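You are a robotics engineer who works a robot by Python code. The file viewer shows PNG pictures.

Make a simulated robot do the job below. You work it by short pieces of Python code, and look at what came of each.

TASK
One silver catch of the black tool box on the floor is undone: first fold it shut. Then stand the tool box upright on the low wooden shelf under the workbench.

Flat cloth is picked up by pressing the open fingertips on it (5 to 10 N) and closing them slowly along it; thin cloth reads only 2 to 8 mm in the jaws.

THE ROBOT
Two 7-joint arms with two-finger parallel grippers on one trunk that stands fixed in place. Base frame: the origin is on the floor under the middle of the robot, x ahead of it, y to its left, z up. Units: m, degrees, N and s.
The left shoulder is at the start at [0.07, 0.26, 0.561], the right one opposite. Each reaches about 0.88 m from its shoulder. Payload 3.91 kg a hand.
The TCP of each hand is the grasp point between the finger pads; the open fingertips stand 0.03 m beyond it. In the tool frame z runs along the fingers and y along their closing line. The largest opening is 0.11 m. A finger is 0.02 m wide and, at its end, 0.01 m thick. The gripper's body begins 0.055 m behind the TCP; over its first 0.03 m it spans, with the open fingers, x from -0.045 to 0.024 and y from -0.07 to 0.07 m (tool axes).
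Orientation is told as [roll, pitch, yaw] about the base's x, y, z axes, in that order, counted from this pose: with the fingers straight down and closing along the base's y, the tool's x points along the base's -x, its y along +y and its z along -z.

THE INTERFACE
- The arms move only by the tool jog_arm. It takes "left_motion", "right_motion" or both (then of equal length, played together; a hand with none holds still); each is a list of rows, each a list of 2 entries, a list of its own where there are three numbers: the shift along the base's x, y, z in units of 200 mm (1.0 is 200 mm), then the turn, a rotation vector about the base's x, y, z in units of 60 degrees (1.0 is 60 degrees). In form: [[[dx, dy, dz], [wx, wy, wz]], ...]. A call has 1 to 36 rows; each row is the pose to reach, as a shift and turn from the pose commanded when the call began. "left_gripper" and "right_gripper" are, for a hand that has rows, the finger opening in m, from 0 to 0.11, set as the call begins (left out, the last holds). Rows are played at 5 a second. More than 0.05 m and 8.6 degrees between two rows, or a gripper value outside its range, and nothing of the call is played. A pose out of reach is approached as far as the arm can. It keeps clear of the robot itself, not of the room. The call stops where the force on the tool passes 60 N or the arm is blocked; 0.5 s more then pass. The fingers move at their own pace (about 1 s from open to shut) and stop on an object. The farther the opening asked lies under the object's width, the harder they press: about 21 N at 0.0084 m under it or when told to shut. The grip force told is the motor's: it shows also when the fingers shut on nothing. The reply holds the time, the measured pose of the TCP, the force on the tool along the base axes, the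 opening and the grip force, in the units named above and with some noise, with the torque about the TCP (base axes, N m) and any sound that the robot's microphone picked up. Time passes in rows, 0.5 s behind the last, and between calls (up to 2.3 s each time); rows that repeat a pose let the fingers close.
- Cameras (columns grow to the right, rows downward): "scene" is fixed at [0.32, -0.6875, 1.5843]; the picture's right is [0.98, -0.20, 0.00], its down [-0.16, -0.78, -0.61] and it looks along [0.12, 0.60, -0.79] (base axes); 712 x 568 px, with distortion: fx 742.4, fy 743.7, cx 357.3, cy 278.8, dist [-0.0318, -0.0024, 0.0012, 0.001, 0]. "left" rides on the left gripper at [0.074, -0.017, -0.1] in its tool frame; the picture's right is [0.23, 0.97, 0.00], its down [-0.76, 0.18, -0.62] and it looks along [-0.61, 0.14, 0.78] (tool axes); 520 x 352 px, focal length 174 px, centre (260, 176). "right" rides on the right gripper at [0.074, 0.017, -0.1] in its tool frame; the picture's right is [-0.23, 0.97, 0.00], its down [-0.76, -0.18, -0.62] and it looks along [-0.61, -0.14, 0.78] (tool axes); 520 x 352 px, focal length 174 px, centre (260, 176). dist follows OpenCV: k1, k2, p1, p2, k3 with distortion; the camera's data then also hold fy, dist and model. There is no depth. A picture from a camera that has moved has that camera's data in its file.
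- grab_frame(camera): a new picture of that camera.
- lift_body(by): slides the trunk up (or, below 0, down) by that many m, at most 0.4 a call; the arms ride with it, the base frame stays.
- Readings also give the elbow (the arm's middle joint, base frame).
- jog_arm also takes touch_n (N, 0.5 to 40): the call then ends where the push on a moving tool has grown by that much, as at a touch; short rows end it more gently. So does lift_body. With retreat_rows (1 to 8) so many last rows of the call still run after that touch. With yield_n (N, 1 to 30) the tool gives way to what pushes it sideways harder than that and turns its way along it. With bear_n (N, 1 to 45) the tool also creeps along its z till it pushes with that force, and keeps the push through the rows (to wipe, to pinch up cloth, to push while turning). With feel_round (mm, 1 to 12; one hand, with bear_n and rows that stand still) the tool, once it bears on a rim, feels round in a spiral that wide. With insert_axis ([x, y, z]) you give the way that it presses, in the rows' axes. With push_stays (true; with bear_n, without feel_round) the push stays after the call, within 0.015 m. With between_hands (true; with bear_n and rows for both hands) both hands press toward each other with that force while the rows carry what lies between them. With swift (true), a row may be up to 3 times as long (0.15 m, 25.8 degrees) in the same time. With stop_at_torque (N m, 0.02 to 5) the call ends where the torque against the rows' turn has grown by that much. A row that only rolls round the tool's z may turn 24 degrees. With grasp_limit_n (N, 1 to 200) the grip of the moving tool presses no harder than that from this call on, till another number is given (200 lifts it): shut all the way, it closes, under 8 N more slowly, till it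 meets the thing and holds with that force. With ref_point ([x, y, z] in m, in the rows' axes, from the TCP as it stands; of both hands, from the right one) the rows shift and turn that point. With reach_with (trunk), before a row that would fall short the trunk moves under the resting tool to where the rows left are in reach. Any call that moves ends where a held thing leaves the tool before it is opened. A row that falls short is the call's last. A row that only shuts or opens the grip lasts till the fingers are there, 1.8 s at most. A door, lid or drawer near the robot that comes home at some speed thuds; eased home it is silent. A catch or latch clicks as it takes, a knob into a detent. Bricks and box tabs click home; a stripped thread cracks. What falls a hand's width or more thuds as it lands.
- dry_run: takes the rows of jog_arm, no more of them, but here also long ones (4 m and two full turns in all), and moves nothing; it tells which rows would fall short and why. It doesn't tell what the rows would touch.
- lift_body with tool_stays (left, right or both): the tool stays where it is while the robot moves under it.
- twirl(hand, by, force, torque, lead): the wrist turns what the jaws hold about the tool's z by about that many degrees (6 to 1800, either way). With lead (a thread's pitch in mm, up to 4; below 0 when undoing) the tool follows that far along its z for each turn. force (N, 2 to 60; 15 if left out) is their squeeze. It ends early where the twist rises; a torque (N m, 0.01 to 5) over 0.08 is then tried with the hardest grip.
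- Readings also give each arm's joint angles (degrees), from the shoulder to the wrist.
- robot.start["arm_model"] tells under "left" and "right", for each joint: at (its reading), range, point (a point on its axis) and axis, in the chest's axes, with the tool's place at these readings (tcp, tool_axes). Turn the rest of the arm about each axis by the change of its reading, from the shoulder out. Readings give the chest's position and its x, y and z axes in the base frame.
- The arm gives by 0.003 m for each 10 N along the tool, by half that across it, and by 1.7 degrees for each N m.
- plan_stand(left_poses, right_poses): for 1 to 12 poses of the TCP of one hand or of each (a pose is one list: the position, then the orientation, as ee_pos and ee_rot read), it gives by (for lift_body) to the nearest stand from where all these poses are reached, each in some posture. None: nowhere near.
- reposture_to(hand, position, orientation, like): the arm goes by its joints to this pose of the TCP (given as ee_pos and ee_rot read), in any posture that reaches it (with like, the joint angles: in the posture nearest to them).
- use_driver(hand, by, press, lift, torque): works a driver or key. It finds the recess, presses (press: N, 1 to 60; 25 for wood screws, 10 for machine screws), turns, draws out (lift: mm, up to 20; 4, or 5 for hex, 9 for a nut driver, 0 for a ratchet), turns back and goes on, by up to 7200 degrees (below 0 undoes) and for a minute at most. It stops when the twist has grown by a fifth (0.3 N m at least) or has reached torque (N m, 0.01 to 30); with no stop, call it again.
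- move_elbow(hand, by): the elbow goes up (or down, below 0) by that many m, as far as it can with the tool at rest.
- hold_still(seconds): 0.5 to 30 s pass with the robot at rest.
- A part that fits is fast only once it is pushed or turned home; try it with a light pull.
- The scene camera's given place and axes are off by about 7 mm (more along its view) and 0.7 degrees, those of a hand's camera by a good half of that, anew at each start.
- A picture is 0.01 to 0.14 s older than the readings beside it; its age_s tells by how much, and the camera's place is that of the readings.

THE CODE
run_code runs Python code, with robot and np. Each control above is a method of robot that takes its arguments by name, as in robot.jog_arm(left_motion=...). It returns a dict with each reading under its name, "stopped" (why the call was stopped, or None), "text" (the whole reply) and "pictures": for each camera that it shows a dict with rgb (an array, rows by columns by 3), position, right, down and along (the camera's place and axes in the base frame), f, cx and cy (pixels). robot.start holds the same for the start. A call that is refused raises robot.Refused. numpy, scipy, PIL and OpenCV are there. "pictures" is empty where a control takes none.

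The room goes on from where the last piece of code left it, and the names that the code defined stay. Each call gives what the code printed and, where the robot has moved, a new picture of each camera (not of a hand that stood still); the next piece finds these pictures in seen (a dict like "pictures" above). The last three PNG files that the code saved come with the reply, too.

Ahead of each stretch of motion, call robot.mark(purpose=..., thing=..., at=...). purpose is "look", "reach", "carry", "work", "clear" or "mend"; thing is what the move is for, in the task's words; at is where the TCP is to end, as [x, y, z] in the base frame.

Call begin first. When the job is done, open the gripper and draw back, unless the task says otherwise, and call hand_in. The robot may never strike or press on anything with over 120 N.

Request:
begin()

```text
The code runs in /workdir/runs/start0.
clock: 0.0
left_ee_pos: [0.6693, 0.2599, 0.4633]
left_ee_rot: [0.1, 0.1, -0.1]
left_wrist_force: [0.6, 0.7, 0.1]
left_moment: [-0.03, 0.05, 0.0]
left_finger_gap: 0.1101
left_finger_force: 0.1
left_joint angles: [115.6, -7.7, 132.3, 43.6, 83.7, 44.8, -118.7]
left_elbow: [0.4202, 0.2344, 0.7059]
right_ee_pos: [0.4508, 0.0756, 0.5228]
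right_ee_rot: [-0.1, 0.0, 0.0]
right_wrist_force: [-0.7, -0.8, 0.4]
right_moment: [-0.04, -0.03, 0.0]
right_finger_gap: 0.1101
right_finger_force: 0.1
right_joint angles: [141.4, -13.2, -119.0, 87.0, -47.8, 51.6, -162.9]
right_elbow: [0.3082, -0.1471, 0.8331]
trunk travel left (down, up): [-0.071, 0.869]
chest position: [0.0011, -0.0006, 0.5599]
chest axes: [[1.0, 0.0, -0.0002], [0.0, 1.0, -0.0001], [0.0002, 0.0001, 1.0]]
at 0 s; pictures: scene, right, left
```

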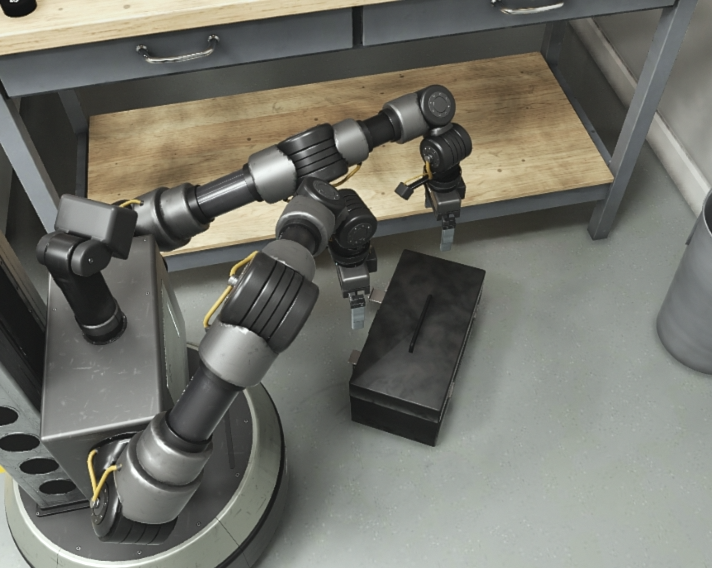

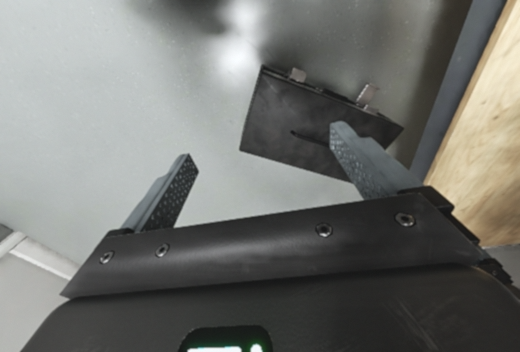

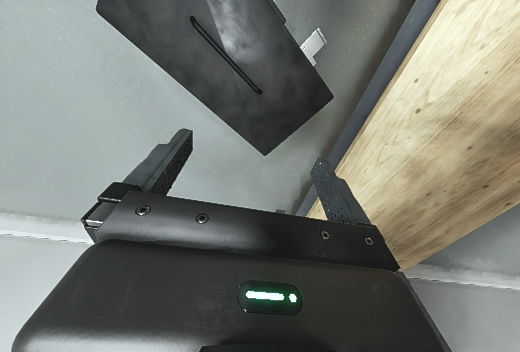

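```python
from PIL import Image
import cv2, json
S=robot.start
print(S.keys())
for k,v in S['pictures'].items():
    print(k,{a:(b if a!='rgb' else b.shape) for a,b in v.items()})
print(S['arm_model'])
def crop(p,box,s,name,gamma=1.0):
    im=p['rgb'] if isinstance(p,dict) else p
    x0,y0,x1,y1=box
    c=np.asarray(im)[y0:y1,x0:x1]
    if gamma!=1: c=(255*(c/255.)**gamma).astype(np.uint8)
    c=cv2.resize(c,None,fx=s,fy=s,interpolation=cv2.INTER_CUBIC)
    Image.fromarray(c).save(name)
P0=S['pictures']
crop(P0['scene'],(320,230,520,460),5,'a.png',0.7)
crop(P0['right'],(220,40,420,200),5,'b.png',0.7)
crop(P0['left'],(80,0,360,170),4,'c.png',0.7)
```

```text
dict_keys(['stopped', 'text', 'clock', 'left_ee_pos', 'left_ee_rot', 'left_wrist_force', 'left_moment', 'left_finger_gap', 'left_finger_force', 'left_joint angles', 'left_elbow', 'right_ee_pos', 'right_ee_rot', 'right_wrist_force', 'right_moment', 'right_finger_gap', 'right_finger_force', 'right_joint angles', 'right_elbow', 'trunk travel left (down, up)', 'chest position', 'chest axes', 'pictures', 'arm_model'])
scene {'position': array([ 0.32  , -0.6875,  1.5843]), 'right': array([ 0.9806, -0.1962,  0.    ]), 'down': array([-0.1553, -0.7761, -0.6112]), 'along': array([ 0.1199,  0.5993, -0.7915]), 'f': 742.4, 'cx': 357.3, 'cy': 278.8, 'fy': 743.7, 'dist': array([-0.0318, -0.0024,  0.0012,  0.001 ,  0.    ]), 'model': 'radial', 'age_s': 0.07, 'rgb': (568, 712, 3)}
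right {'position': array([0.377 , 0.0924, 0.6231]), 'right': array([ 0.2265,  0.974 , -0.0012]), 'down': array([ 0.7618, -0.1763,  0.6234]), 'along': array([ 0.6069, -0.1421, -0.782 ]), 'f': 174.2, 'cx': 260.0, 'cy': 176.0, 'age_s': 0.02, 'rgb': (352, 520, 3)}
left {'position': array([0.5941, 0.244 , 0.5635]), 'right': array([-2.275e-01,  9.738e-01,  8.000e-04]), 'down': array([0.7615, 0.1774, 0.6233]), 'along': array([ 0.6068,  0.1425, -0.782 ]), 'f': 174.2, 'cx': 260.0, 'cy': 176.0, 'age_s': 0.031, 'rgb': (352, 520, 3)}
{'left': {'at': [115.64, -7.66, 132.32, 43.6, 83.65, 44.79, -118.69], 'range': [[-66.0, 170.0], [-23.0, 147.0], [-147.0, 147.0], [2.0, 144.0], [-84.0, 84.0], [-115.0, 115.0], [-172.0, 172.0]], 'point': [[0.0699, 0.1877, 0.0001], [0.0699, 0.2601, 0.0001], [0.1713, 0.2449, 0.0488], [0.4198, 0.2323, 0.1449], [0.6413, 0.3079, 0.1486], [0.6675, 0.26, 0.0935], [0.6675, 0.26, 0.0385]], 'axis': [[0.0, -1.0, -0.0001], [-0.4328, -0.0001, 0.9015], [-0.8934, 0.1334, -0.429], [-0.2391, 0.6672, 0.7054], [-0.3408, 0.6226, -0.7044], [0.8772, 0.4801, 0.0], [0.0001, -0.0001, 1.0]], 'slides': [False, False, False, False, False, False, False], 'tcp': [0.6675, 0.26, -0.0965], 'tool_axes': [[-1.0, 0.0, 0.0001], [0.0, 1.0, 0.0001], [-0.0001, 0.0001, -1.0]]}, 'right': {'at': [141.36, -13.19, -118.99, 87.04, -47.77, 51.57, -162.87], 'range': [[-66.0, 170.0], [-23.0, 147.0], [-147.0, 147.0], [2.0, 144.0], [-84.0, 84.0], [-115.0, 115.0], [-172.0, 172.0]], 'point': [[0.0699, -0.1879, 0.0001], [0.0699, -0.2602, 0.0001], [0.1389, -0.2343, 0.0864], [0.3078, -0.1475, 0.2736], [0.3923, 0.0583, 0.2008], [0.4504, 0.0762, 0.1526], [0.4504, 0.0762, 0.0976]], 'axis': [[0.0, -1.0, -0.0001], [0.7812, 0.0001, -0.6243], [0.6078, 0.2281, 0.7606], [-0.7524, 0.4718, 0.4597], [0.5939, 0.1839, 0.7832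], [-0.2947, 0.9556, -0.0009], [0.0001, -0.0009, -1.0]], 'slides': [False, False, False, False, False, False, False], 'tcp': [0.4504, 0.076, -0.0374], 'tool_axes': [[-1.0, -0.0002, -0.0001], [-0.0002, 1.0, -0.0009], [0.0001, -0.0009, -1.0]]}}
at 0 s; pictures: a.png, b.png, c.png
```

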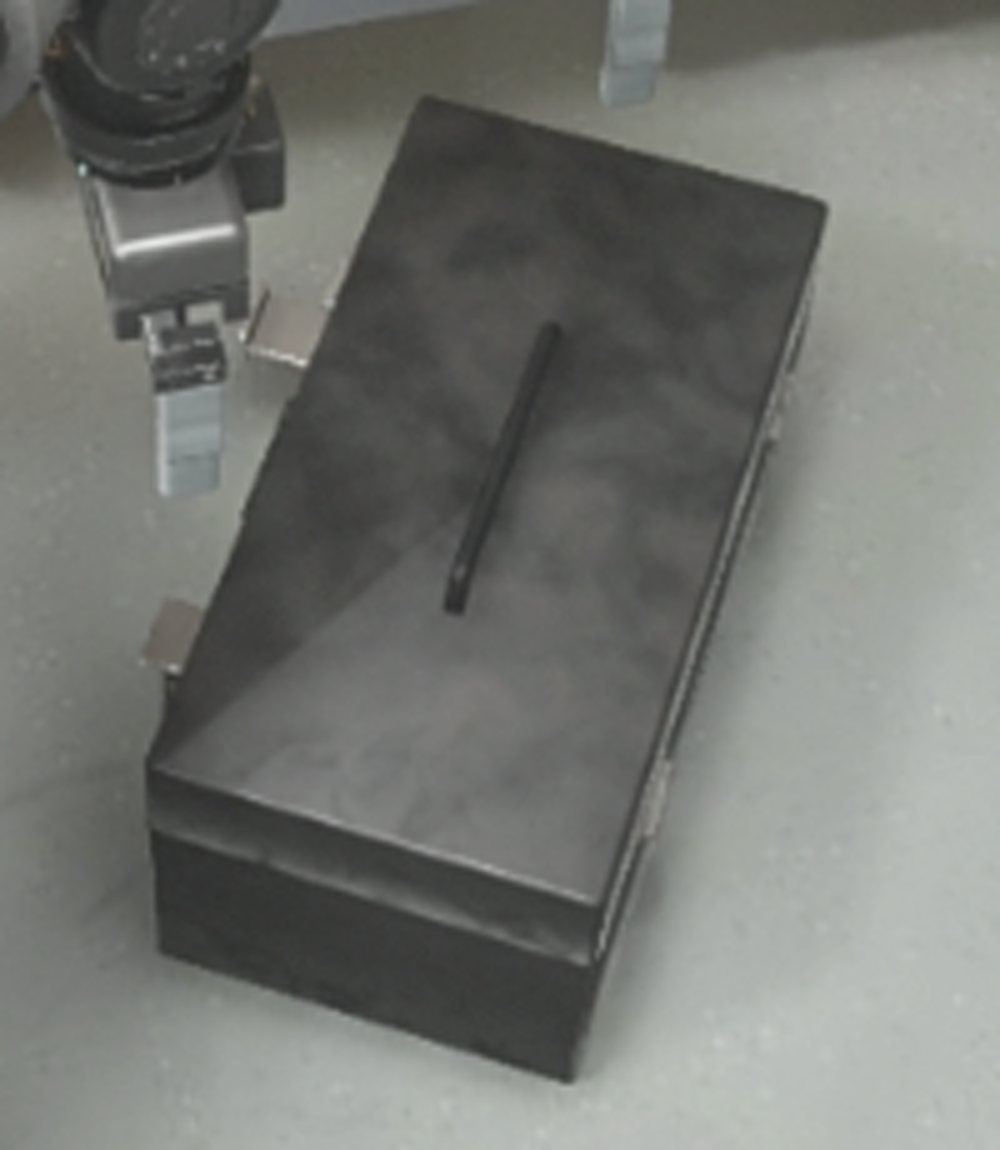

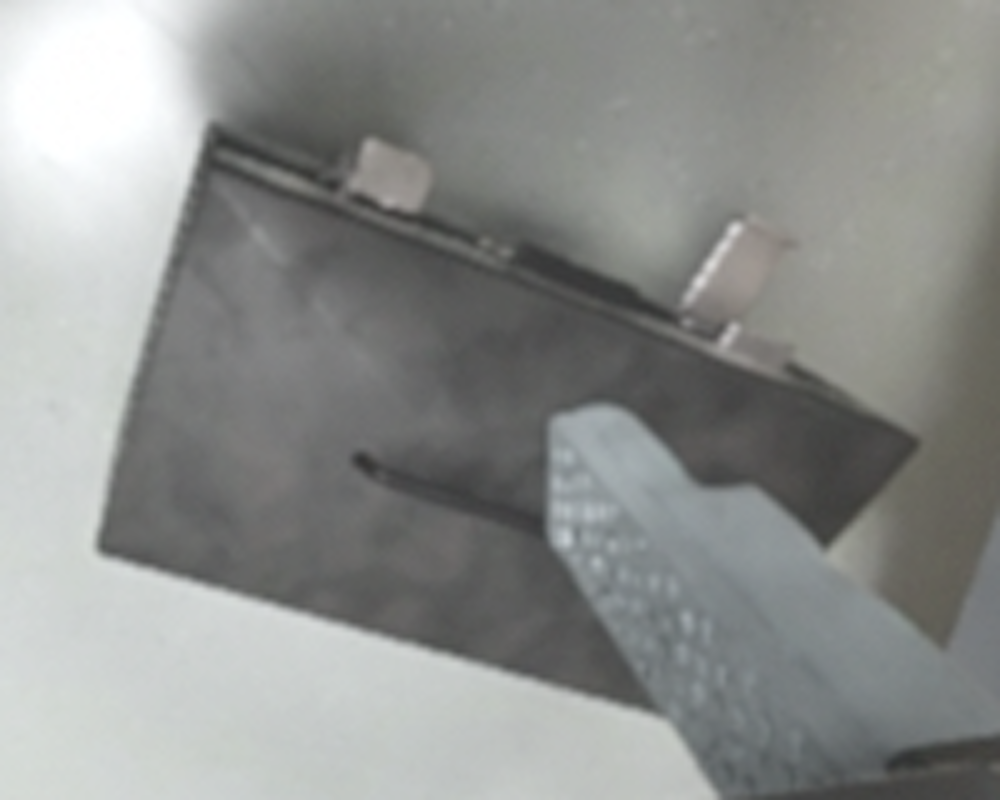

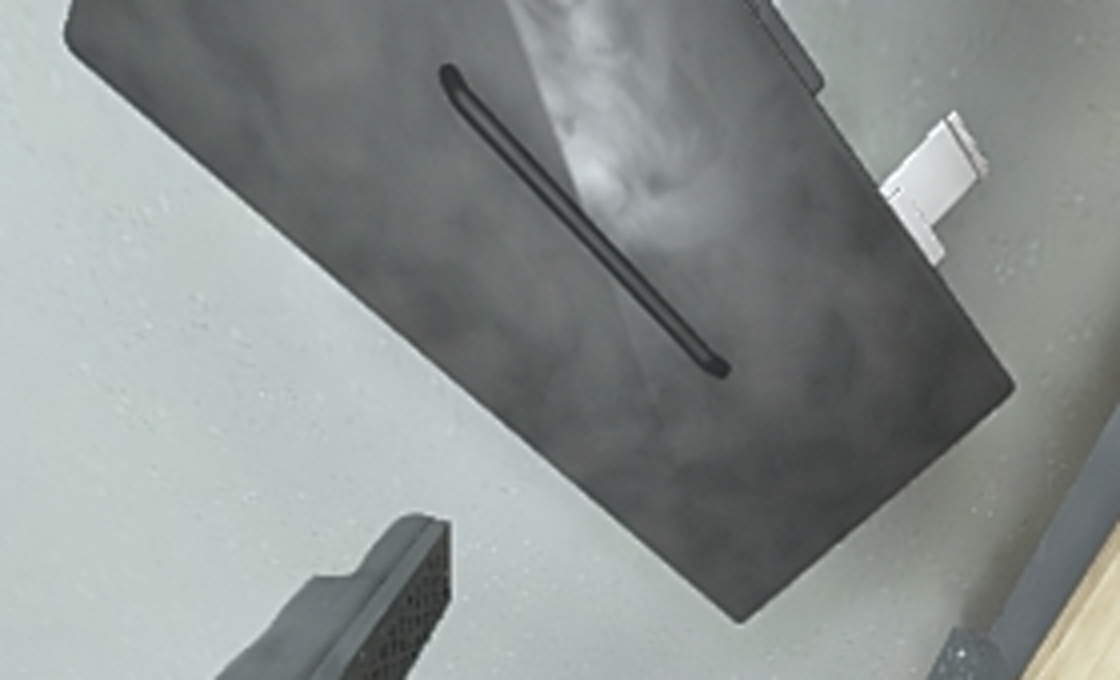

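```python
def ray(p,u,v):
    f=p['f'];fy=p.get('fy',f)
    if 'dist' in p:
        K=np.array([[f,0,p['cx']],[0,fy,p['cy']],[0,0,1]])
        x,y=cv2.undistortPoints(np.array([[[u,v]]],float),K,np.array(p['dist']))[0,0]
    else: x,y=(u-p['cx'])/f,(v-p['cy'])/fy
    d=np.array(p['along'])+x*np.array(p['right'])+y*np.array(p['down'])
    return np.array(p['position']),d/np.linalg.norm(d)
def proj(p,X):
    d=np.array(X)-p['position'];z=d@p['along'];x=d@p['right']/z;y=d@p['down']/z
    if 'dist' in p:
        k1,k2,p1,p2,k3=p['dist'];r=x*x+y*y;s=1+k1*r+k2*r*r
        x,y=x*s+2*p1*x*y+p2*(r+2*x*x),y*s+p1*(r+2*y*y)+2*p2*x*y
    return np.array([p['cx']+p['f']*x,p['cy']+p.get('fy',p['f'])*y])
def tri(*obs):
    A=np.zeros((3,3));b=np.zeros(3);R=[]
    for p,u,v in obs:
        o,d=ray(p,u,v);M=np.eye(3)-np.outer(d,d);A+=M;b+=M@o;R.append((o,M))
    X=np.linalg.solve(A,b)
    return X.round(4),[round(float(np.linalg.norm(M@(X-o))),4) for o,M in R]
def onz(p,u,v,z):
    o,d=ray(p,u,v);return (o+d*(z-o[2])/d[2]).round(4)
def U(p,box,s):
    return lambda x,y:(p,box[0]+(x+.5)/s-.5,box[1]+(y+.5)/s-.5)
s_=U(P0['scene'],(320,230),5);r_=U(P0['right'],(220,40),5);l_=U(P0['left'],(80,0),4)
print('A',tri(s_(148,765),r_(211,165)))
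print('B',tri(s_(422,96),r_(918,442),l_(1016,388)),tri(r_(918,442),l_(1016,388)))
print('C',tri(s_(828,205),l_(740,625)))
print('D',tri(s_(598,905),r_(98,548),l_(64,42)),tri(r_(98,548),l_(64,42)))
print('floor',onz(*s_(160,950),0),onz(*s_(574,1083),0))
print('h near foot',tri(s_(454,608),r_(360,460),l_(448,72)))
print('h near top',tri(s_(459,575),r_(378,480),l_(458,95)))
print('h far top',tri(s_(552,328),l_(705,357)))
print('catch tip near',tri(s_(243,340),r_(745,215),l_(953,112)))
print('catch tip far',tri(s_(265,288),r_(797,243),l_(990,168)))
print('catch shut',tri(s_(142,657),r_(365,140)), tri(s_(165,600),r_(430,163)))
crop(P0['scene'],(356,0,712,284),3,'a.png',0.8)
crop(P0['scene'],(0,0,356,300),3,'b.png',0.8)
crop(P0['left'],(260,0,520,352),3,'c.png',0.8)
```

```text
A (array([0.4452, 0.0833, 0.2108]), [0.0119, 0.0119])
B (array([0.6512, 0.4176, 0.1927]), [0.0151, 0.01, 0.0082]) (array([0.6518, 0.42  , 0.1755]), [0.0039, 0.0039])
C (array([0.818 , 0.3096, 0.2107]), [0.0109, 0.0109])
D (array([ 0.6189, -0.0147,  0.1907]), [0.0133, 0.0148, 0.0026]) (array([ 0.6213, -0.0302,  0.1621]), [0.0015, 0.0015])
floor [0.4648 0.105  0.    ] [0.6385 0.0014 0.    ]
h near foot (array([0.5947, 0.1347, 0.1969]), [0.0121, 0.0125, 0.0005])
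h near top (array([0.5999, 0.1421, 0.2107]), [0.0109, 0.0119, 0.0012])
h far top (array([0.6688, 0.2527, 0.2394]), [0.006, 0.006])
catch tip near (array([0.5493, 0.3589, 0.1032]), [0.0135, 0.014, 0.0056])
catch tip far (array([0.567 , 0.3865, 0.1063]), [0.0124, 0.0119, 0.0049])
catch shut (array([0.4548, 0.1497, 0.1866]), [0.0123, 0.0123]) (array([0.4707, 0.1781, 0.1822]), [0.0126, 0.0126])
at 0 s; pictures: a.png, b.png, c.png
```

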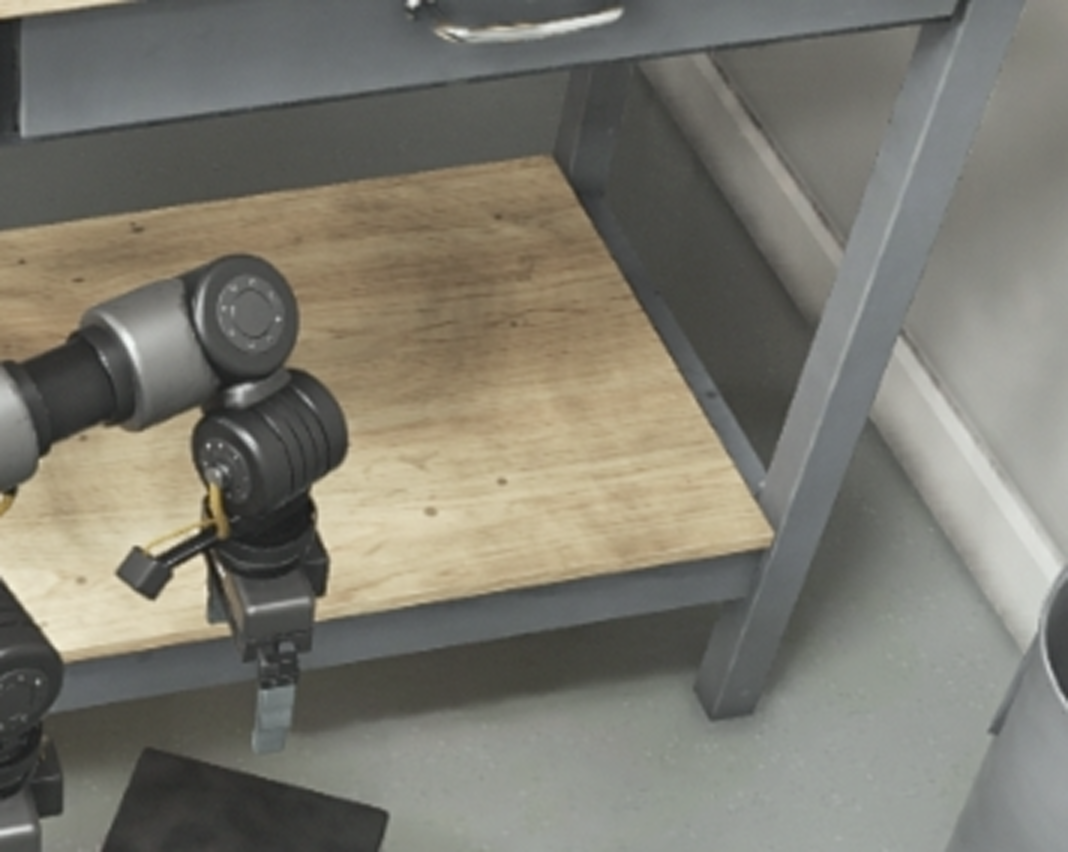

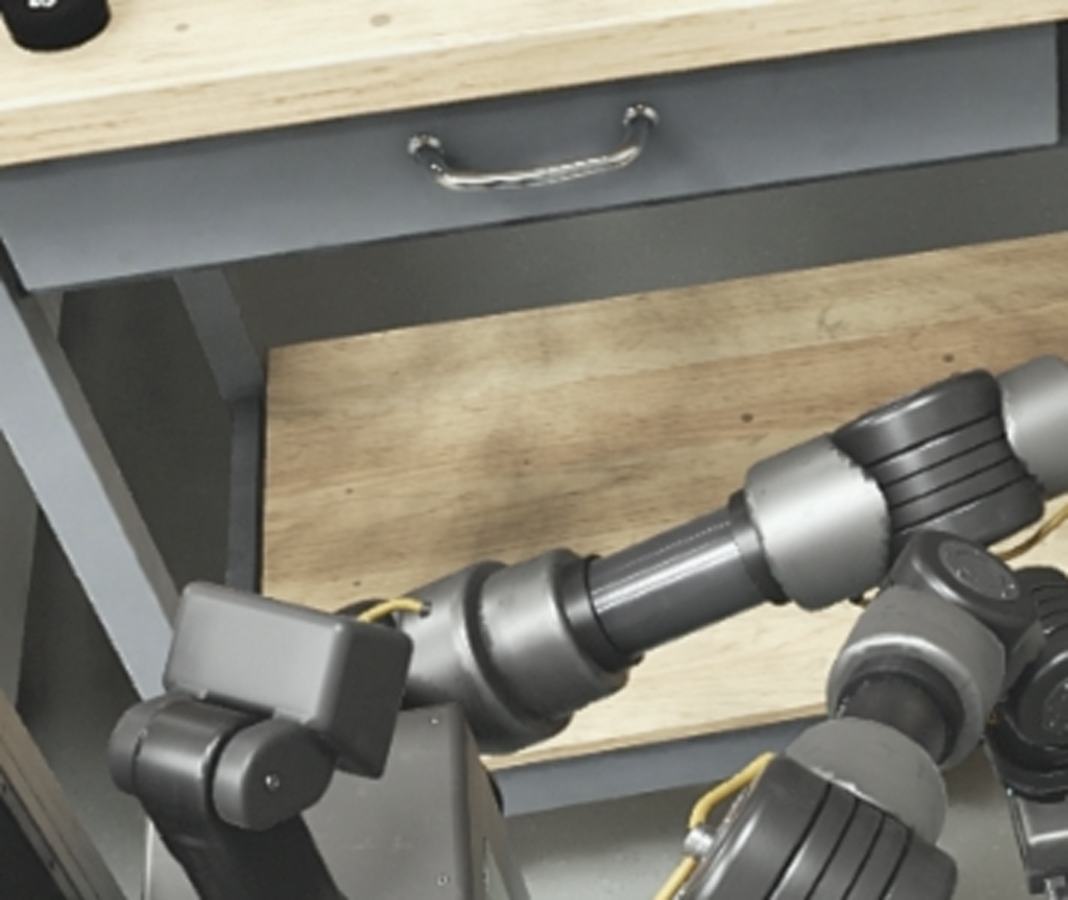

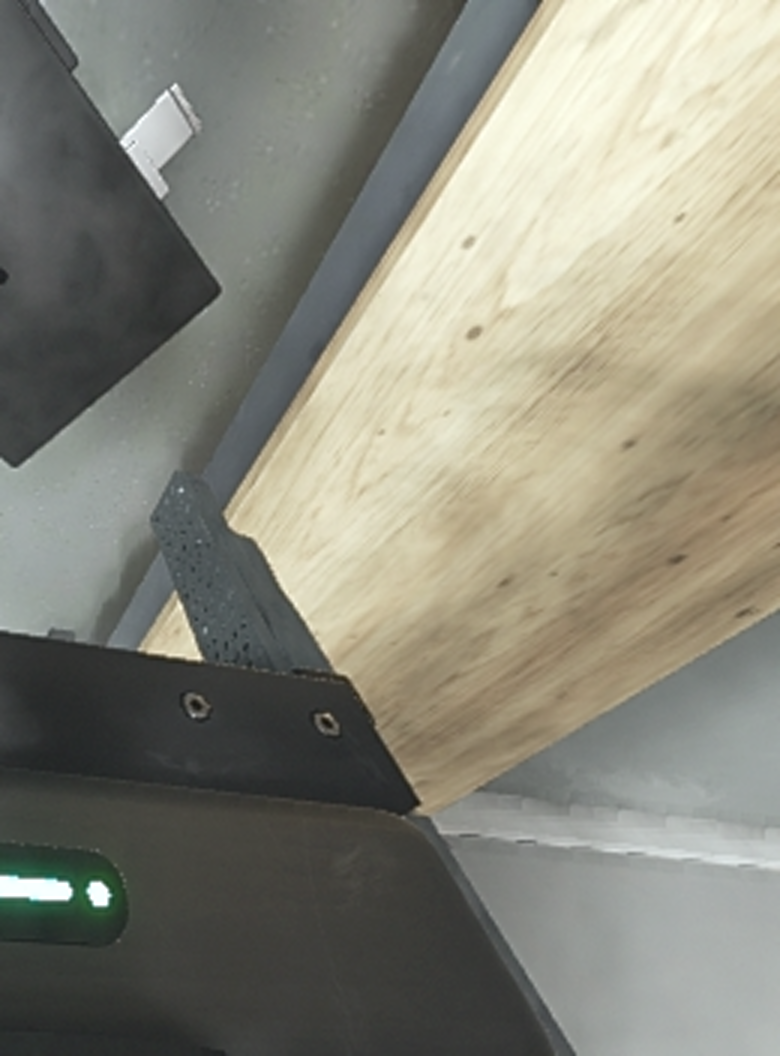

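```python
sa=U(P0['scene'],(356,0),3);sb=U(P0['scene'],(0,0),3);lc=U(P0['left'],(260,0),3)
for z in (0.2,0.25):
    print(z)
    for q in [(430,512),(502,481),(515,324),(497,217),(137,228),(21,262),(82,580),(83,438),(774,537),(551,155),(70,655)]: print(' s',q,onz(*sa(*q),z))
    for q in [(270,349),(490,762)]: print(' sb',q,onz(*sb(*q),z))
    for q in [(468,242),(474,333),(629,443),(678,559),(742,612),(506,581),(680,217),(557,0),(232,515),(780,608),(430,815)]: print(' l',q,onz(*lc(*q),z))
print(onz(*sa(712,720),0),onz(*sa(754,713),0),onz(*sa(695,690),0))
print(proj(P0['scene'],[0.6693,0.1949,0.4333]),s_(628,103)[1:])
print(proj(P0['scene'],[0.4508,0.0106,0.4928]),s_(190,495)[1:])
for h in('left','right'):
  for sx in(-.01,.01):
    for sy in(-.055,.055): print(h,sx,sy,proj(P0[h],np.array(S[h+'_ee_pos'])+[sx,sy,-.03]))
crop(P0['left'],(120,100,380,240),4,'a.png',0.7)
crop(P0['right'],(120,100,380,240),4,'b.png',0.7)
crop(P0['right'],(320,0,520,280),4,'c.png',0.9)
```

```text
0.2
 s (430, 512) [0.9707 0.6438 0.2   ]
 s (502, 481) [1.0467 0.6692 0.2   ]
 s (515, 324) [1.1312 0.874  0.2   ]
 s (497, 217) [1.1692 1.0356 0.2   ]
 s (137, 228) [0.8097 1.0881 0.2   ]
 s (21, 262) [0.6852 1.058  0.2   ]
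 s (82, 580) [0.6499 0.6223 0.2   ]
 s (83, 438) [0.6898 0.7976 0.2   ]
 s (774, 537) [1.259  0.5554 0.2   ]
 s (551, 155) [1.2588 1.1241 0.2   ]
 s (70, 655) [0.6211 0.5391 0.2   ]
 sb (270, 349) [-0.1059  1.0873  0.2   ]
 sb (490, 762) [0.0824 0.5288 0.2   ]
 l (468, 242) [0.5893 0.5401 0.2   ]
 l (474, 333) [0.6354 0.5868 0.2   ]
 l (629, 443) [0.6797 0.772  0.2   ]
 l (678, 559) [0.7677 0.9338 0.2   ]
 l (742, 612) [0.8101 1.0711 0.2   ]
 l (506, 581) [0.828  0.8005 0.2   ]
 l (680, 217) [0.5489 0.6544 0.2   ]
 l (557, 0) [0.4896 0.5012 0.2   ]
 l (232, 515) [0.8153 0.5027 0.2   ]
 l (780, 608) [0.7968 1.1021 0.2   ]
 l (430, 815) [1.285  1.1019 0.2   ]
0.25
 s (430, 512) [0.9472 0.5957 0.25  ]
 s (502, 481) [1.0204 0.6202 0.25  ]
 s (515, 324) [1.1019 0.8176 0.25  ]
 s (497, 217) [1.1385 0.9734 0.25  ]
 s (137, 228) [0.792  1.0239 0.25  ]
 s (21, 262) [0.672 0.995 0.25 ]
 s (82, 580) [0.6379 0.575  0.25  ]
 s (83, 438) [0.6764 0.744  0.25  ]
 s (774, 537) [1.2251 0.5105 0.25  ]
 s (551, 155) [1.2248 1.0587 0.25  ]
 s (70, 655) [0.6102 0.4948 0.25  ]
 sb (270, 349) [-0.0905  1.0232  0.25  ]
 sb (490, 762) [0.091  0.4848 0.25  ]
 l (468, 242) [0.59   0.4994 0.25  ]
 l (474, 333) [0.6297 0.5397 0.25  ]
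 l (629, 443) [0.6679 0.6994 0.25  ]
 l (678, 559) [0.7438 0.839  0.25  ]
 l (742, 612) [0.7804 0.9573 0.25  ]
 l (506, 581) [0.7958 0.724  0.25  ]
 l (680, 217) [0.5551 0.5979 0.25  ]
 l (557, 0) [0.5039 0.4658 0.25  ]
 l (232, 515) [0.7849 0.4671 0.25  ]
 l (780, 608) [0.7689 0.9841 0.25  ]
 l (430, 815) [1.19   0.9839 0.25  ]
[1.2387 0.5185 0.    ] [1.2811 0.519  0.    ] [1.2373 0.557  0.    ]
[442.16219067 260.95581056] (445.2, 250.2)
[352.32621135 338.97511555] (357.6, 328.6)
left -0.01 -0.055 [192.00092316 126.69301995]
left -0.01 0.055 [322.21909831 154.23555236]
left 0.01 -0.055 [192.22145792 148.6706283 ]
left 0.01 0.055 [312.75992253 172.06477242]
right -0.01 -0.055 [196.09622758 152.93639384]
right -0.01 0.055 [326.76678319 125.28004456]
right 0.01 -0.055 [205.69878183 170.94164958]
right 0.01 0.055 [326.62227769 147.47423358]
at 0 s; pictures: a.png, b.png, c.png
```

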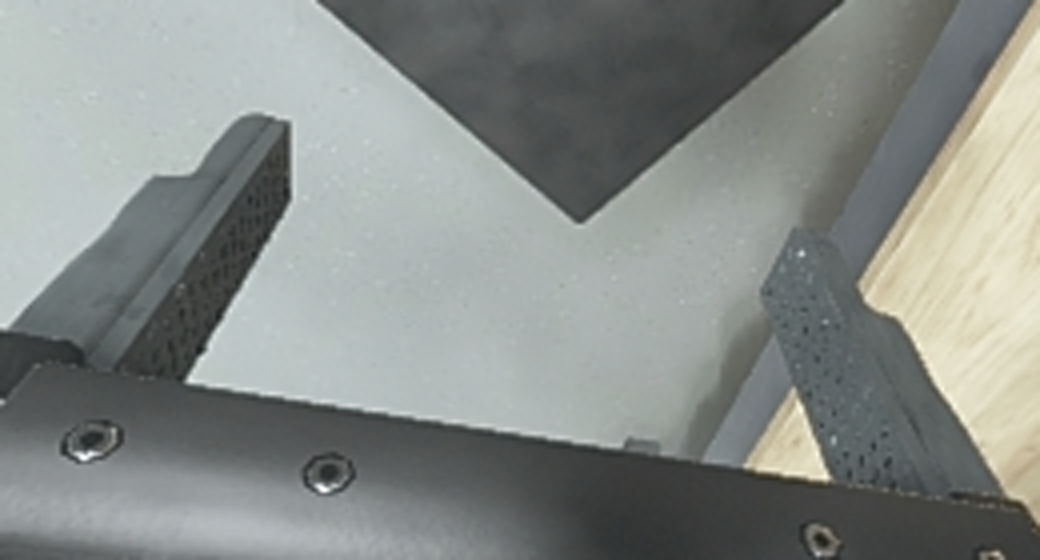

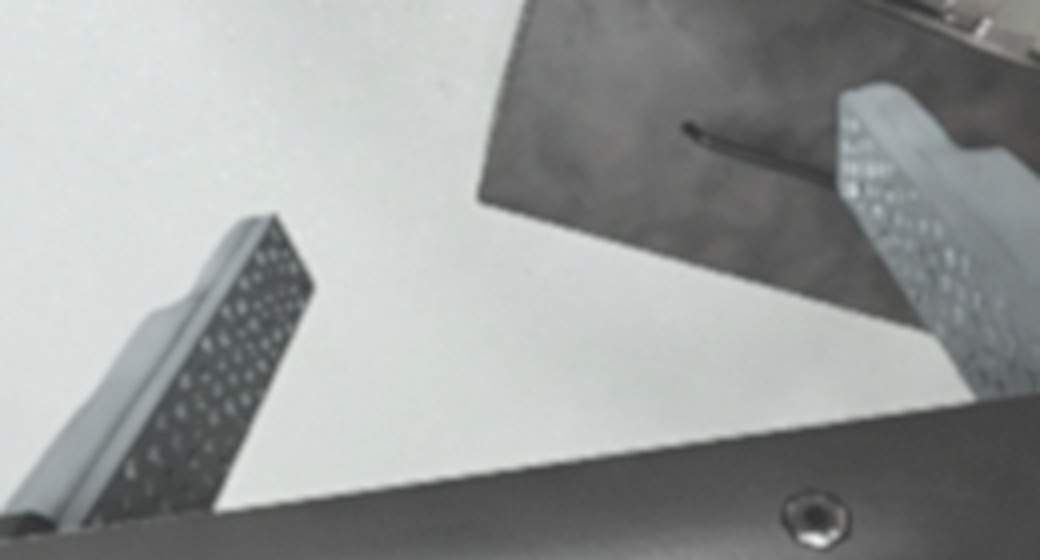

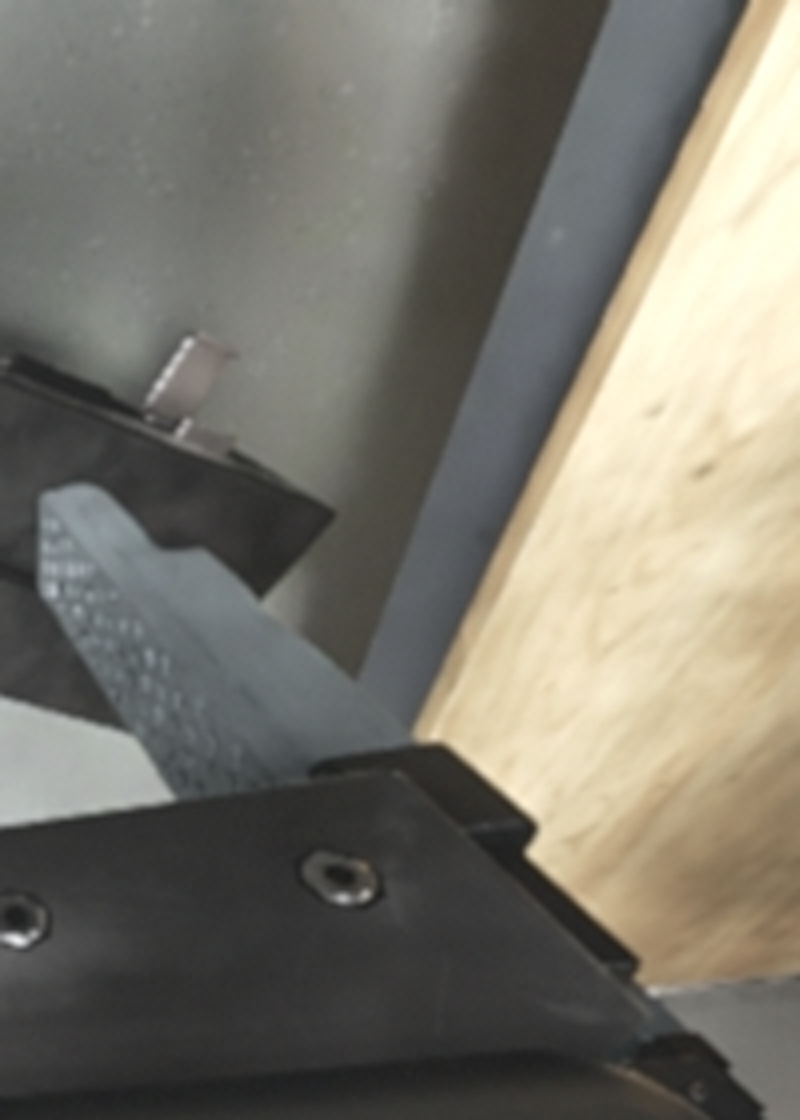

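```python
from scipy.spatial.transform import Rotation as Ro
from scipy.optimize import least_squares
def cor(p,e):
    M=np.array([p['right'],p['down'],p['along']]).T
    u,_,vt=np.linalg.svd(M);M=u@vt
    M2=M@Ro.from_rotvec(e[3:]).as_matrix()
    q=dict(p);q['position']=np.array(p['position'])+M@e[:3];q['right'],q['down'],q['along']=M2.T
    return q
for k in P0:P0[k]['cam']=k
lf=U(P0['left'],(120,100),4);rf=U(P0['right'],(120,100),4);rc=U(P0['right'],(320,0),4)
G0=dict(bx=.635,by=.195,yaw=1.03,L=.4,W=.2,H=.18,sz=.2,yf=.5,yb=1.1,x1=1.26,inset=.003)
def BP(g,a,b,z):
    c,s=np.cos(g['yaw']),np.sin(g['yaw'])
    return np.array([g['bx']+a*c-b*s,g['by']+a*s+b*c,z])
Lp=np.array(S['left_ee_pos']);Rp=np.array(S['right_ee_pos'])
OBS=[ # fn, list of observations, sigma
(lambda g:BP(g,-g['L']/2,g['W']/2,g['H']),[s_(146,765),r_(209,165)],1),
(lambda g:BP(g,g['L']/2,g['W']/2,g['H']),[s_(421,94),r_(920,442),l_(1018,388)],.7),
(lambda g:BP(g,g['L']/2,-g['W']/2,g['H']),[s_(830,203),l_(740,627)],.7),
(lambda g:BP(g,-g['L']/2,-g['W']/2,g['H']),[s_(598,905),r_(96,550),l_(60,43)],.7),
(lambda g:BP(g,-g['L']/2+g['inset'],g['W']/2-g['inset'],0),[s_(158,951)],1),
(lambda g:BP(g,-g['L']/2+g['inset'],-g['W']/2+g['inset'],0),[s_(575,1084)],1),
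(lambda g:Lp+[0,-.06,-.03],[s_(628,105)],1.5),
(lambda g:Rp+[0,-.06,-.03],[s_(190,496)],1.5),
(lambda g:Lp+[-.009,-.055,-.03],[lf(290,121)],1.5),(lambda g:Lp+[.009,-.055,-.03],[lf(291,198)],1.5),
(lambda g:Lp+[-.009,.055,-.03],[lf(792,227)],1.5),(lambda g:Lp+[.009,.055,-.03],[lf(759,293)],1.5),
(lambda g:Rp+[-.009,-.055,-.03],[rf(275,213)],1.5),(lambda g:Rp+[.009,-.055,-.03],[rf(315,287)],1.5),
(lambda g:Rp+[-.009,.055,-.03],[rf(839,95)],1.5),(lambda g:Rp+[.009,.055,-.03],[rf(838,185)],1.5),
(lambda g:np.array([g['x1'],g['yf'],g['sz']]),[sa(774,533)],1),
(lambda g:np.array([g['x1'],g['yb'],g['sz']]),[sa(551,155)],1),
]
FREE=[([sa(137,228),lc(742,612)],'sz'),([sa(83,438),lc(629,443)],'sz'),([sa(82,580),lc(474,333),rc(703,470)],'sz'),([lc(468,242),rc(655,408)],'sz'),
([s_(243,340),r_(745,215),l_(953,112)],None),([s_(265,288),r_(797,243),l_(990,168)],None)]
LINES=[(sa(70,651),'yf'),(sb(490,758),'yf'),(lc(557,0),'yf'),(lc(232,515),'yf'),(rc(785,0),'yf'),(rc(428,738),'yf'),(sb(270,349),'yb'),(lc(780,608),'yb'),(lc(430,815),'yb')]
CAM=['scene','left','right']
def unpack(x): return {c:x[6*i:6*i+6] for i,c in enumerate(CAM)},dict(zip(G0,x[18:]))
def tri0(obs):
    A=np.zeros((3,3));b=np.zeros(3)
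    for p,u,v in obs:
        o,d=ray(p,u,v);M=np.eye(3)-np.outer(d,d);A+=M;b+=M@o
    return np.linalg.solve(A,b)
def res(x):
    E,g=unpack(x);r=[]
    r+=list(E['scene']/np.array([.005,.005,.009,.008,.008,.008]))
    for c in CAM[1:]: r+=list(E[c]/np.array([.003,.003,.004,.005,.005,.005]))
    r.append((g['inset']-.003)/.002)
    for fn,obs,sg in OBS:
        X=fn(g)
        for p,u,v in obs: r+=list((proj(cor(p,E[p['cam']]),X)-[u,v])/sg)
    for obs,zz in FREE:
        ob=[(cor(p,E[p['cam']]),u,v) for p,u,v in obs];X=tri0(ob)
        for p,u,v in ob:r+=list((proj(p,X)-[u,v])/.8)
        if zz:r.append((X[2]-g[zz])/.003)
    for (p,u,v),k in LINES:
        o,d=ray(cor(p,E[p['cam']]),u,v);X=o+d*(g['sz']-o[2])/d[2];r.append((X[1]-g[k])/(.003 if k=='yf' else .006))
    return np.array(r)
def BA():
    global E,G
    so=least_squares(res,np.r_[np.zeros(18),list(G0.values())],loss='soft_l1',x_scale=.01)
    E,G=unpack(so.x);sd=np.sqrt(np.diag(np.linalg.inv(so.jac.T@so.jac)))
    print({k:v.round(4) for k,v in E.items()});print({k:(round(float(v),4),round(float(s),4)) for (k,v),s in zip(G.items(),sd[18:])});print(so.fun.round(1))
BA()
def C(o): return (cor(o[0],E[o[0]['cam']]),o[1],o[2])
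def toB(X):
    c,s=np.cos(G['yaw']),np.sin(G['yaw']);d=np.array(X[:2])-[G['bx'],G['by']]
    return np.array([d@[c,s],d@[-s,c],X[2]]).round(4)
def T(*o):
    X,e=tri(*[C(a) for a in o]);return X,toB(X),e
print('h near foot',T(s_(454,608),r_(360,460),l_(448,72)))
print('h near top',T(s_(459,575),r_(378,480),l_(458,95)))
print('h far top',T(s_(552,328),l_(705,357)))
print('catch tip near',T(s_(243,340),r_(745,215),l_(953,112)))
print('catch tip far',T(s_(265,288),r_(797,243),l_(990,168)))
print('catch shut',T(s_(142,657),r_(365,140)), T(s_(165,600),r_(430,163)))
print(onz(*C(sa(712,720)),0),onz(*C(sa(754,713)),0))
```

```text
{'scene': array([-0.0015, -0.0004, -0.0033, -0.0119, -0.0045,  0.015 ]), 'left': array([ 0.0014, -0.0003, -0.0059,  0.0007,  0.0032,  0.0012]), 'right': array([ 0.0022, -0.001 ,  0.0112, -0.0001,  0.0023, -0.0009])}
{'bx': (0.6331, 0.0013), 'by': (0.1985, 0.0014), 'yaw': (1.0204, 0.0035), 'L': (0.3935, 0.0025), 'W': (0.2038, 0.0015), 'H': (0.1787, 0.0027), 'sz': (0.2447, 0.0037), 'yf': (0.477, 0.0032), 'yb': (1.0116, 0.0071), 'x1': (1.2051, 0.0049), 'inset': (0.0015, 0.0013)}
[-0.3 -0.1 -0.4 -1.5 -0.6  1.9  0.5 -0.1 -1.5  0.1  0.6  0.2  0.7 -0.3
  2.8 -0.   0.5 -0.2 -0.8 -0.   0.1  0.7  0.1  0.3  0.1  1.  -0.2 -0.3
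  0.2 -0.3 -0.  -0.2 -0.7  1.5  0.7  0.1  1.3  0.1 -0.5  0.1 -0.1 -0.8
 -0.1 -0.1 -1.  -0.6 -0.6  0.2  0.4  0.2  0.1 -0.3  0.  -0.  -0.7 -0.
  0.3 -0.1 -0.4 -0.1  0.1 -0.2 -0.3  0.2  0.6 -0.1 -0.3  0.4 -0.   0.4
 -0.2 -0.7  0.1 -0.   0.  -0.1  0.2 -0.  -0.1  0.3 -0.1 -0.6  0.1  0.4
  0.5 -0.  -0.5  0.1 -0.3 -0.4  0.3  0.4  0.2 -0.4  0.3 -0.1 -0.5  0.4
 -0.7 -1.2  0.6 -0.   0.4 -0.8 -0.4 -0.1  0.2  0.   0.3  0.1]
h near foot (array([0.5912, 0.1306, 0.1821]), array([-0.0798,  0.0002,  0.1821]), [0.0004, 0.0005, 0.0008])
h near top (array([0.5965, 0.138 , 0.1964]), array([-0.0707, -0.0004,  0.1964]), [0.0015, 0.0016, 0.001])
h far top (array([0.6682, 0.2559, 0.1995]), array([6.730e-02, 1.000e-04, 1.995e-01]), [0.0009, 0.0009])
catch tip near (array([0.546 , 0.3624, 0.0804]), array([0.0942, 0.16  , 0.0804]), [0.001, 0.0009, 0.0007])
catch tip far (array([0.5641, 0.3903, 0.0844]), array([0.1274, 0.1592, 0.0844]), [0.001, 0.0014, 0.002])
catch shut (array([0.4539, 0.1533, 0.1508]), array([-0.1322,  0.1291,  0.1508]), [0.001, 0.001]) (array([0.4704, 0.1822, 0.1473]), array([-0.099 ,  0.1302,  0.1473]), [0.001, 0.001])
[ 1.212   0.4784 -0.    ] [1.2535 0.478  0.    ]
at 0 s; pictures: none, as the robot has not moved
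```

```python
def avg(cam,n=6):
    ps=[robot.grab_frame(camera=cam)['pictures'][cam] for i in range(n)]
    p=dict(ps[0]);p['rgb']=np.mean([q['rgb'] for q in ps],0).round().astype(np.uint8);p['cam']=cam
    for k in('position','right','down','along'):p[k]=np.mean([q[k] for q in ps],0)
    return p
A0={c:avg(c) for c in CAM}
crop(A0['scene'],(340,275,400,375),11,'a.png',0.7)
crop(A0['right'],(275,55,395,120),10,'b.png',0.7)
crop(A0['left'],(270,10,340,80),13,'c.png',1.3)
print(robot.grab_frame(camera='scene')['text'][:300])
```

```text
taken
at 0 s; pictures: a.png, b.png, c.png
```

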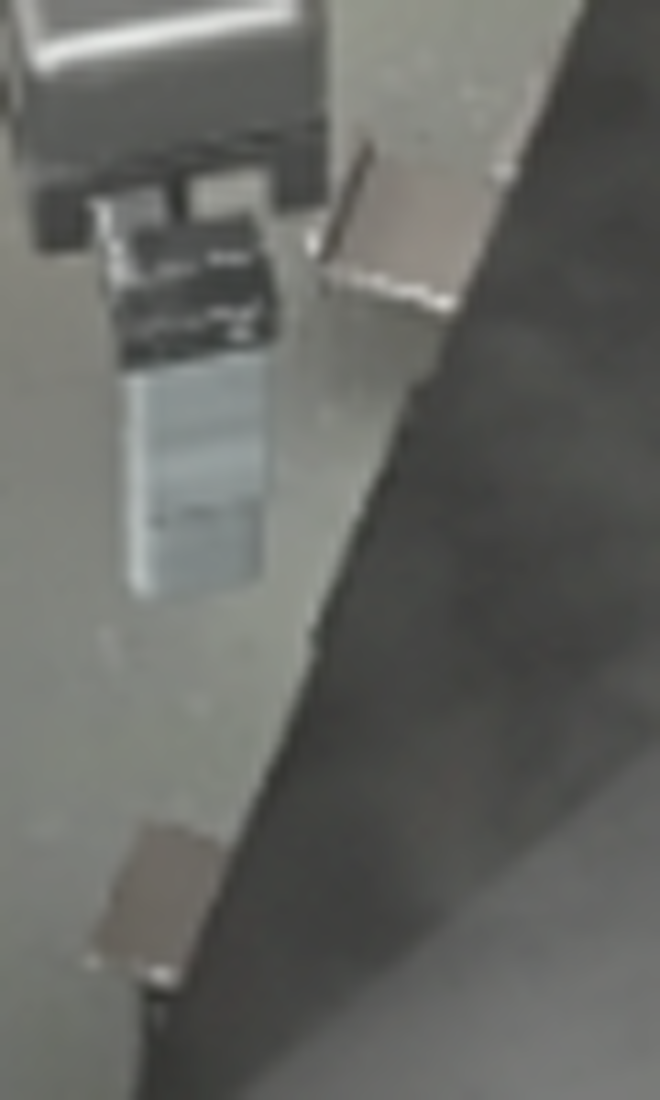

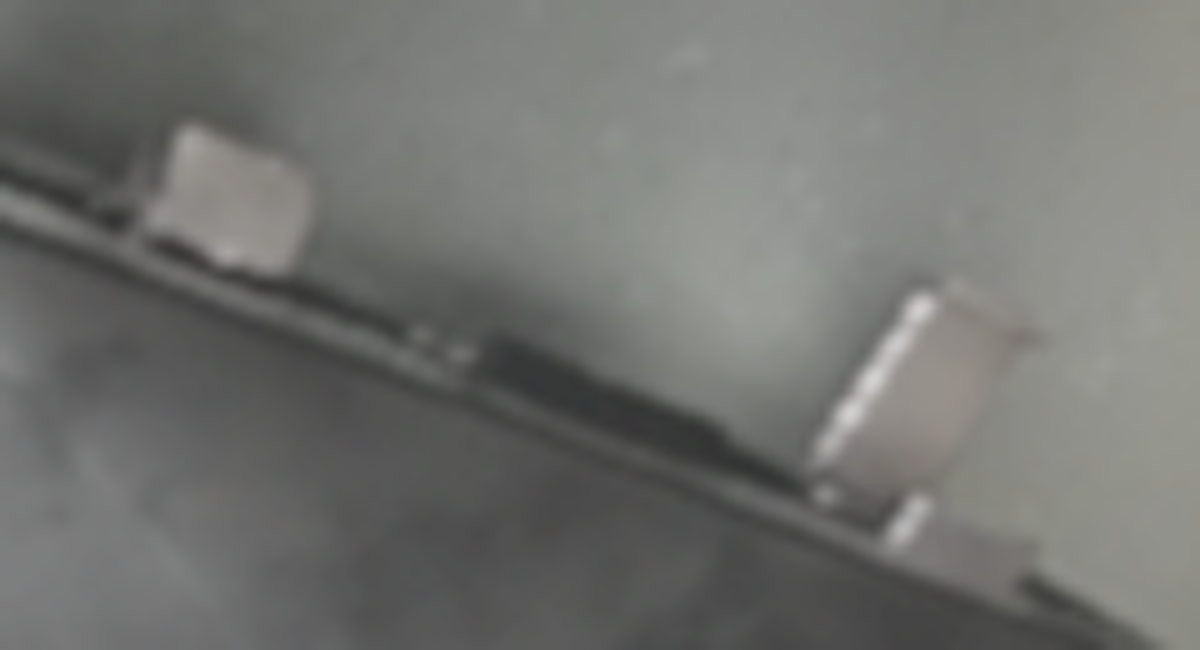

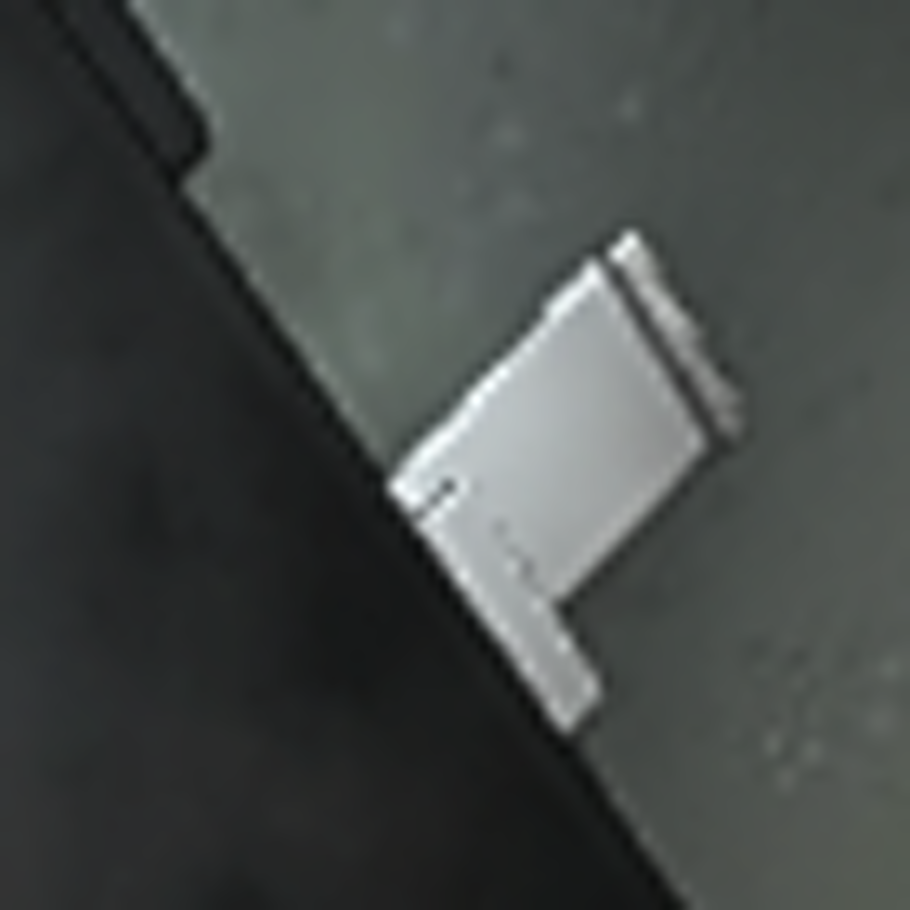

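```python
s2=U(P0['scene'],(340,275),11);r2=U(P0['right'],(275,55),10);l2=U(P0['left'],(270,10),13)
def onB(o,ax,val):
    p,d=ray(*C(o));p0=toB(p);d0=(toB(p+10*d)-p0)/10
    return (p0+d0*(val-p0[ax])/d0[ax]).round(4)
print('plate end near',T(r2(925,295),l2(598,258),s2(325,268)))
print('hook near',T(r2(955,285),l2(630,230),s2(312,240)))
print('hook far',T(r2(1045,340),l2(748,415),s2(365,135)))
print('keeper near',T(r2(920,495),l2(455,480)))
print('keeper far',T(r2(1042,542),l2(603,692)))
for a in(.092,.095,.098):
  print(a,[onB(r2(*q),0,a) for q in[(818,470),(825,493),(925,295),(920,495),(890,545)]])
  print(a,[onB(l2(*q),0,a) for q in[(390,487),(598,258)]],[onB(s2(*q),0,a) for q in[(450,305),(325,268)]])
print('shut top',T(r2(185,122),s2(88,962)),T(r2(315,178),s2(150,818)),onB(r2(145,225),2,.15),onB(r2(285,278),2,.15))
print('lid tab',T(r2(725,430),l2(212,145),s2(412,390)))
# bench
def ony(o,y):
    p,d=ray(*C(o));return (p+d*(y-p[1])/d[1]).round(3)
for y in(.46,.477):print(y,'drawer bottom',ony(sa(22,137),y),ony(sa(955,17),y),ony(sb(28,292),y),'top under',ony(sb(500,100),y),'front-left leg',ony(sb(175,600),y))
print('handle',ony(sb(520,182),.43))
print(robot.plan_stand(left_poses=[[0.55,0.37,0.09,0,0,-31],[0.633,0.2,0.21,0,0,58],[0.5,0.65,0.46,0,0,0]]))
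```

```text
plate end near (array([0.5489, 0.3596, 0.0781]), array([0.0933, 0.1561, 0.0781]), [0.0005, 0.0002, 0.0005])
hook near (array([0.5455, 0.3613, 0.0882]), array([0.093 , 0.1599, 0.0882]), [0.0005, 0.0003, 0.0004])
hook far (array([0.5641, 0.389 , 0.0875]), array([0.1263, 0.1585, 0.0875]), [0.0014, 0.002, 0.0009])
keeper near (array([0.5827, 0.3369, 0.1331]), array([0.0916, 0.1154, 0.1331]), [0.0007, 0.0007])
keeper far (array([0.603 , 0.3709, 0.1329]), array([0.1312, 0.1159, 0.1329]), [0.0006, 0.0006])
0.092 [array([0.092 , 0.108 , 0.0825]), array([0.092 , 0.1043, 0.0927]), array([0.092 , 0.1557, 0.0796]), array([0.092 , 0.116 , 0.1331]), array([0.092 , 0.1029, 0.1349])]
0.092 [array([0.092 , 0.1121, 0.0882]), array([0.092 , 0.1542, 0.0879])] [array([0.092 , 0.1261, 0.0798]), array([0.092 , 0.156 , 0.0804])]
0.095 [array([0.095 , 0.1075, 0.0774]), array([0.095 , 0.1037, 0.0877]), array([0.095 , 0.1557, 0.0744]), array([0.095 , 0.1156, 0.1285]), array([0.095 , 0.1024, 0.1303])]
0.095 [array([0.095 , 0.1141, 0.0691]), array([0.095 , 0.1579, 0.0688])] [array([0.095 , 0.1271, 0.0754]), array([0.095 , 0.157 , 0.0759])]
0.098 [array([0.098 , 0.107 , 0.0723]), array([0.098 , 0.1032, 0.0827]), array([0.098 , 0.1557, 0.0693]), array([0.098 , 0.1152, 0.1239]), array([0.098 , 0.1018, 0.1257])]
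0.098 [array([0.098 , 0.1162, 0.05  ]), array([0.098 , 0.1616, 0.0497])] [array([0.098 , 0.128 , 0.0709]), array([0.098 , 0.158 , 0.0715])]
shut top (array([0.4534, 0.1554, 0.1433]), array([-0.1307,  0.1307,  0.1433]), [0.0008, 0.0008]) (array([0.4714, 0.1832, 0.1478]), array([-0.0976,  0.1299,  0.1478]), [0.0016, 0.0016]) [-0.1325  0.1099  0.15  ] [-0.0962  0.1104  0.15  ]
lid tab (array([0.5538, 0.2875, 0.1306]), array([0.0344, 0.1142, 0.1306]), [0.0011, 0.0009, 0.0018])
0.46 drawer bottom [0.559 0.46  0.749] [1.186 0.46  0.746] [-0.084  0.46   0.748] top under [0.213 0.46  0.831] front-left leg [-0.084  0.46   0.482]
0.477 drawer bottom [0.563 0.477 0.737] [1.199 0.477 0.734] [-0.09   0.477  0.736] top under [0.211 0.477 0.82 ] front-left leg [-0.09   0.477  0.466]
handle [0.215 0.43  0.796]
{'stopped': None, 'text': 'by: 0.0', 'by': 0.0, 'pictures': {}}
at 0 s; pictures: scene
```

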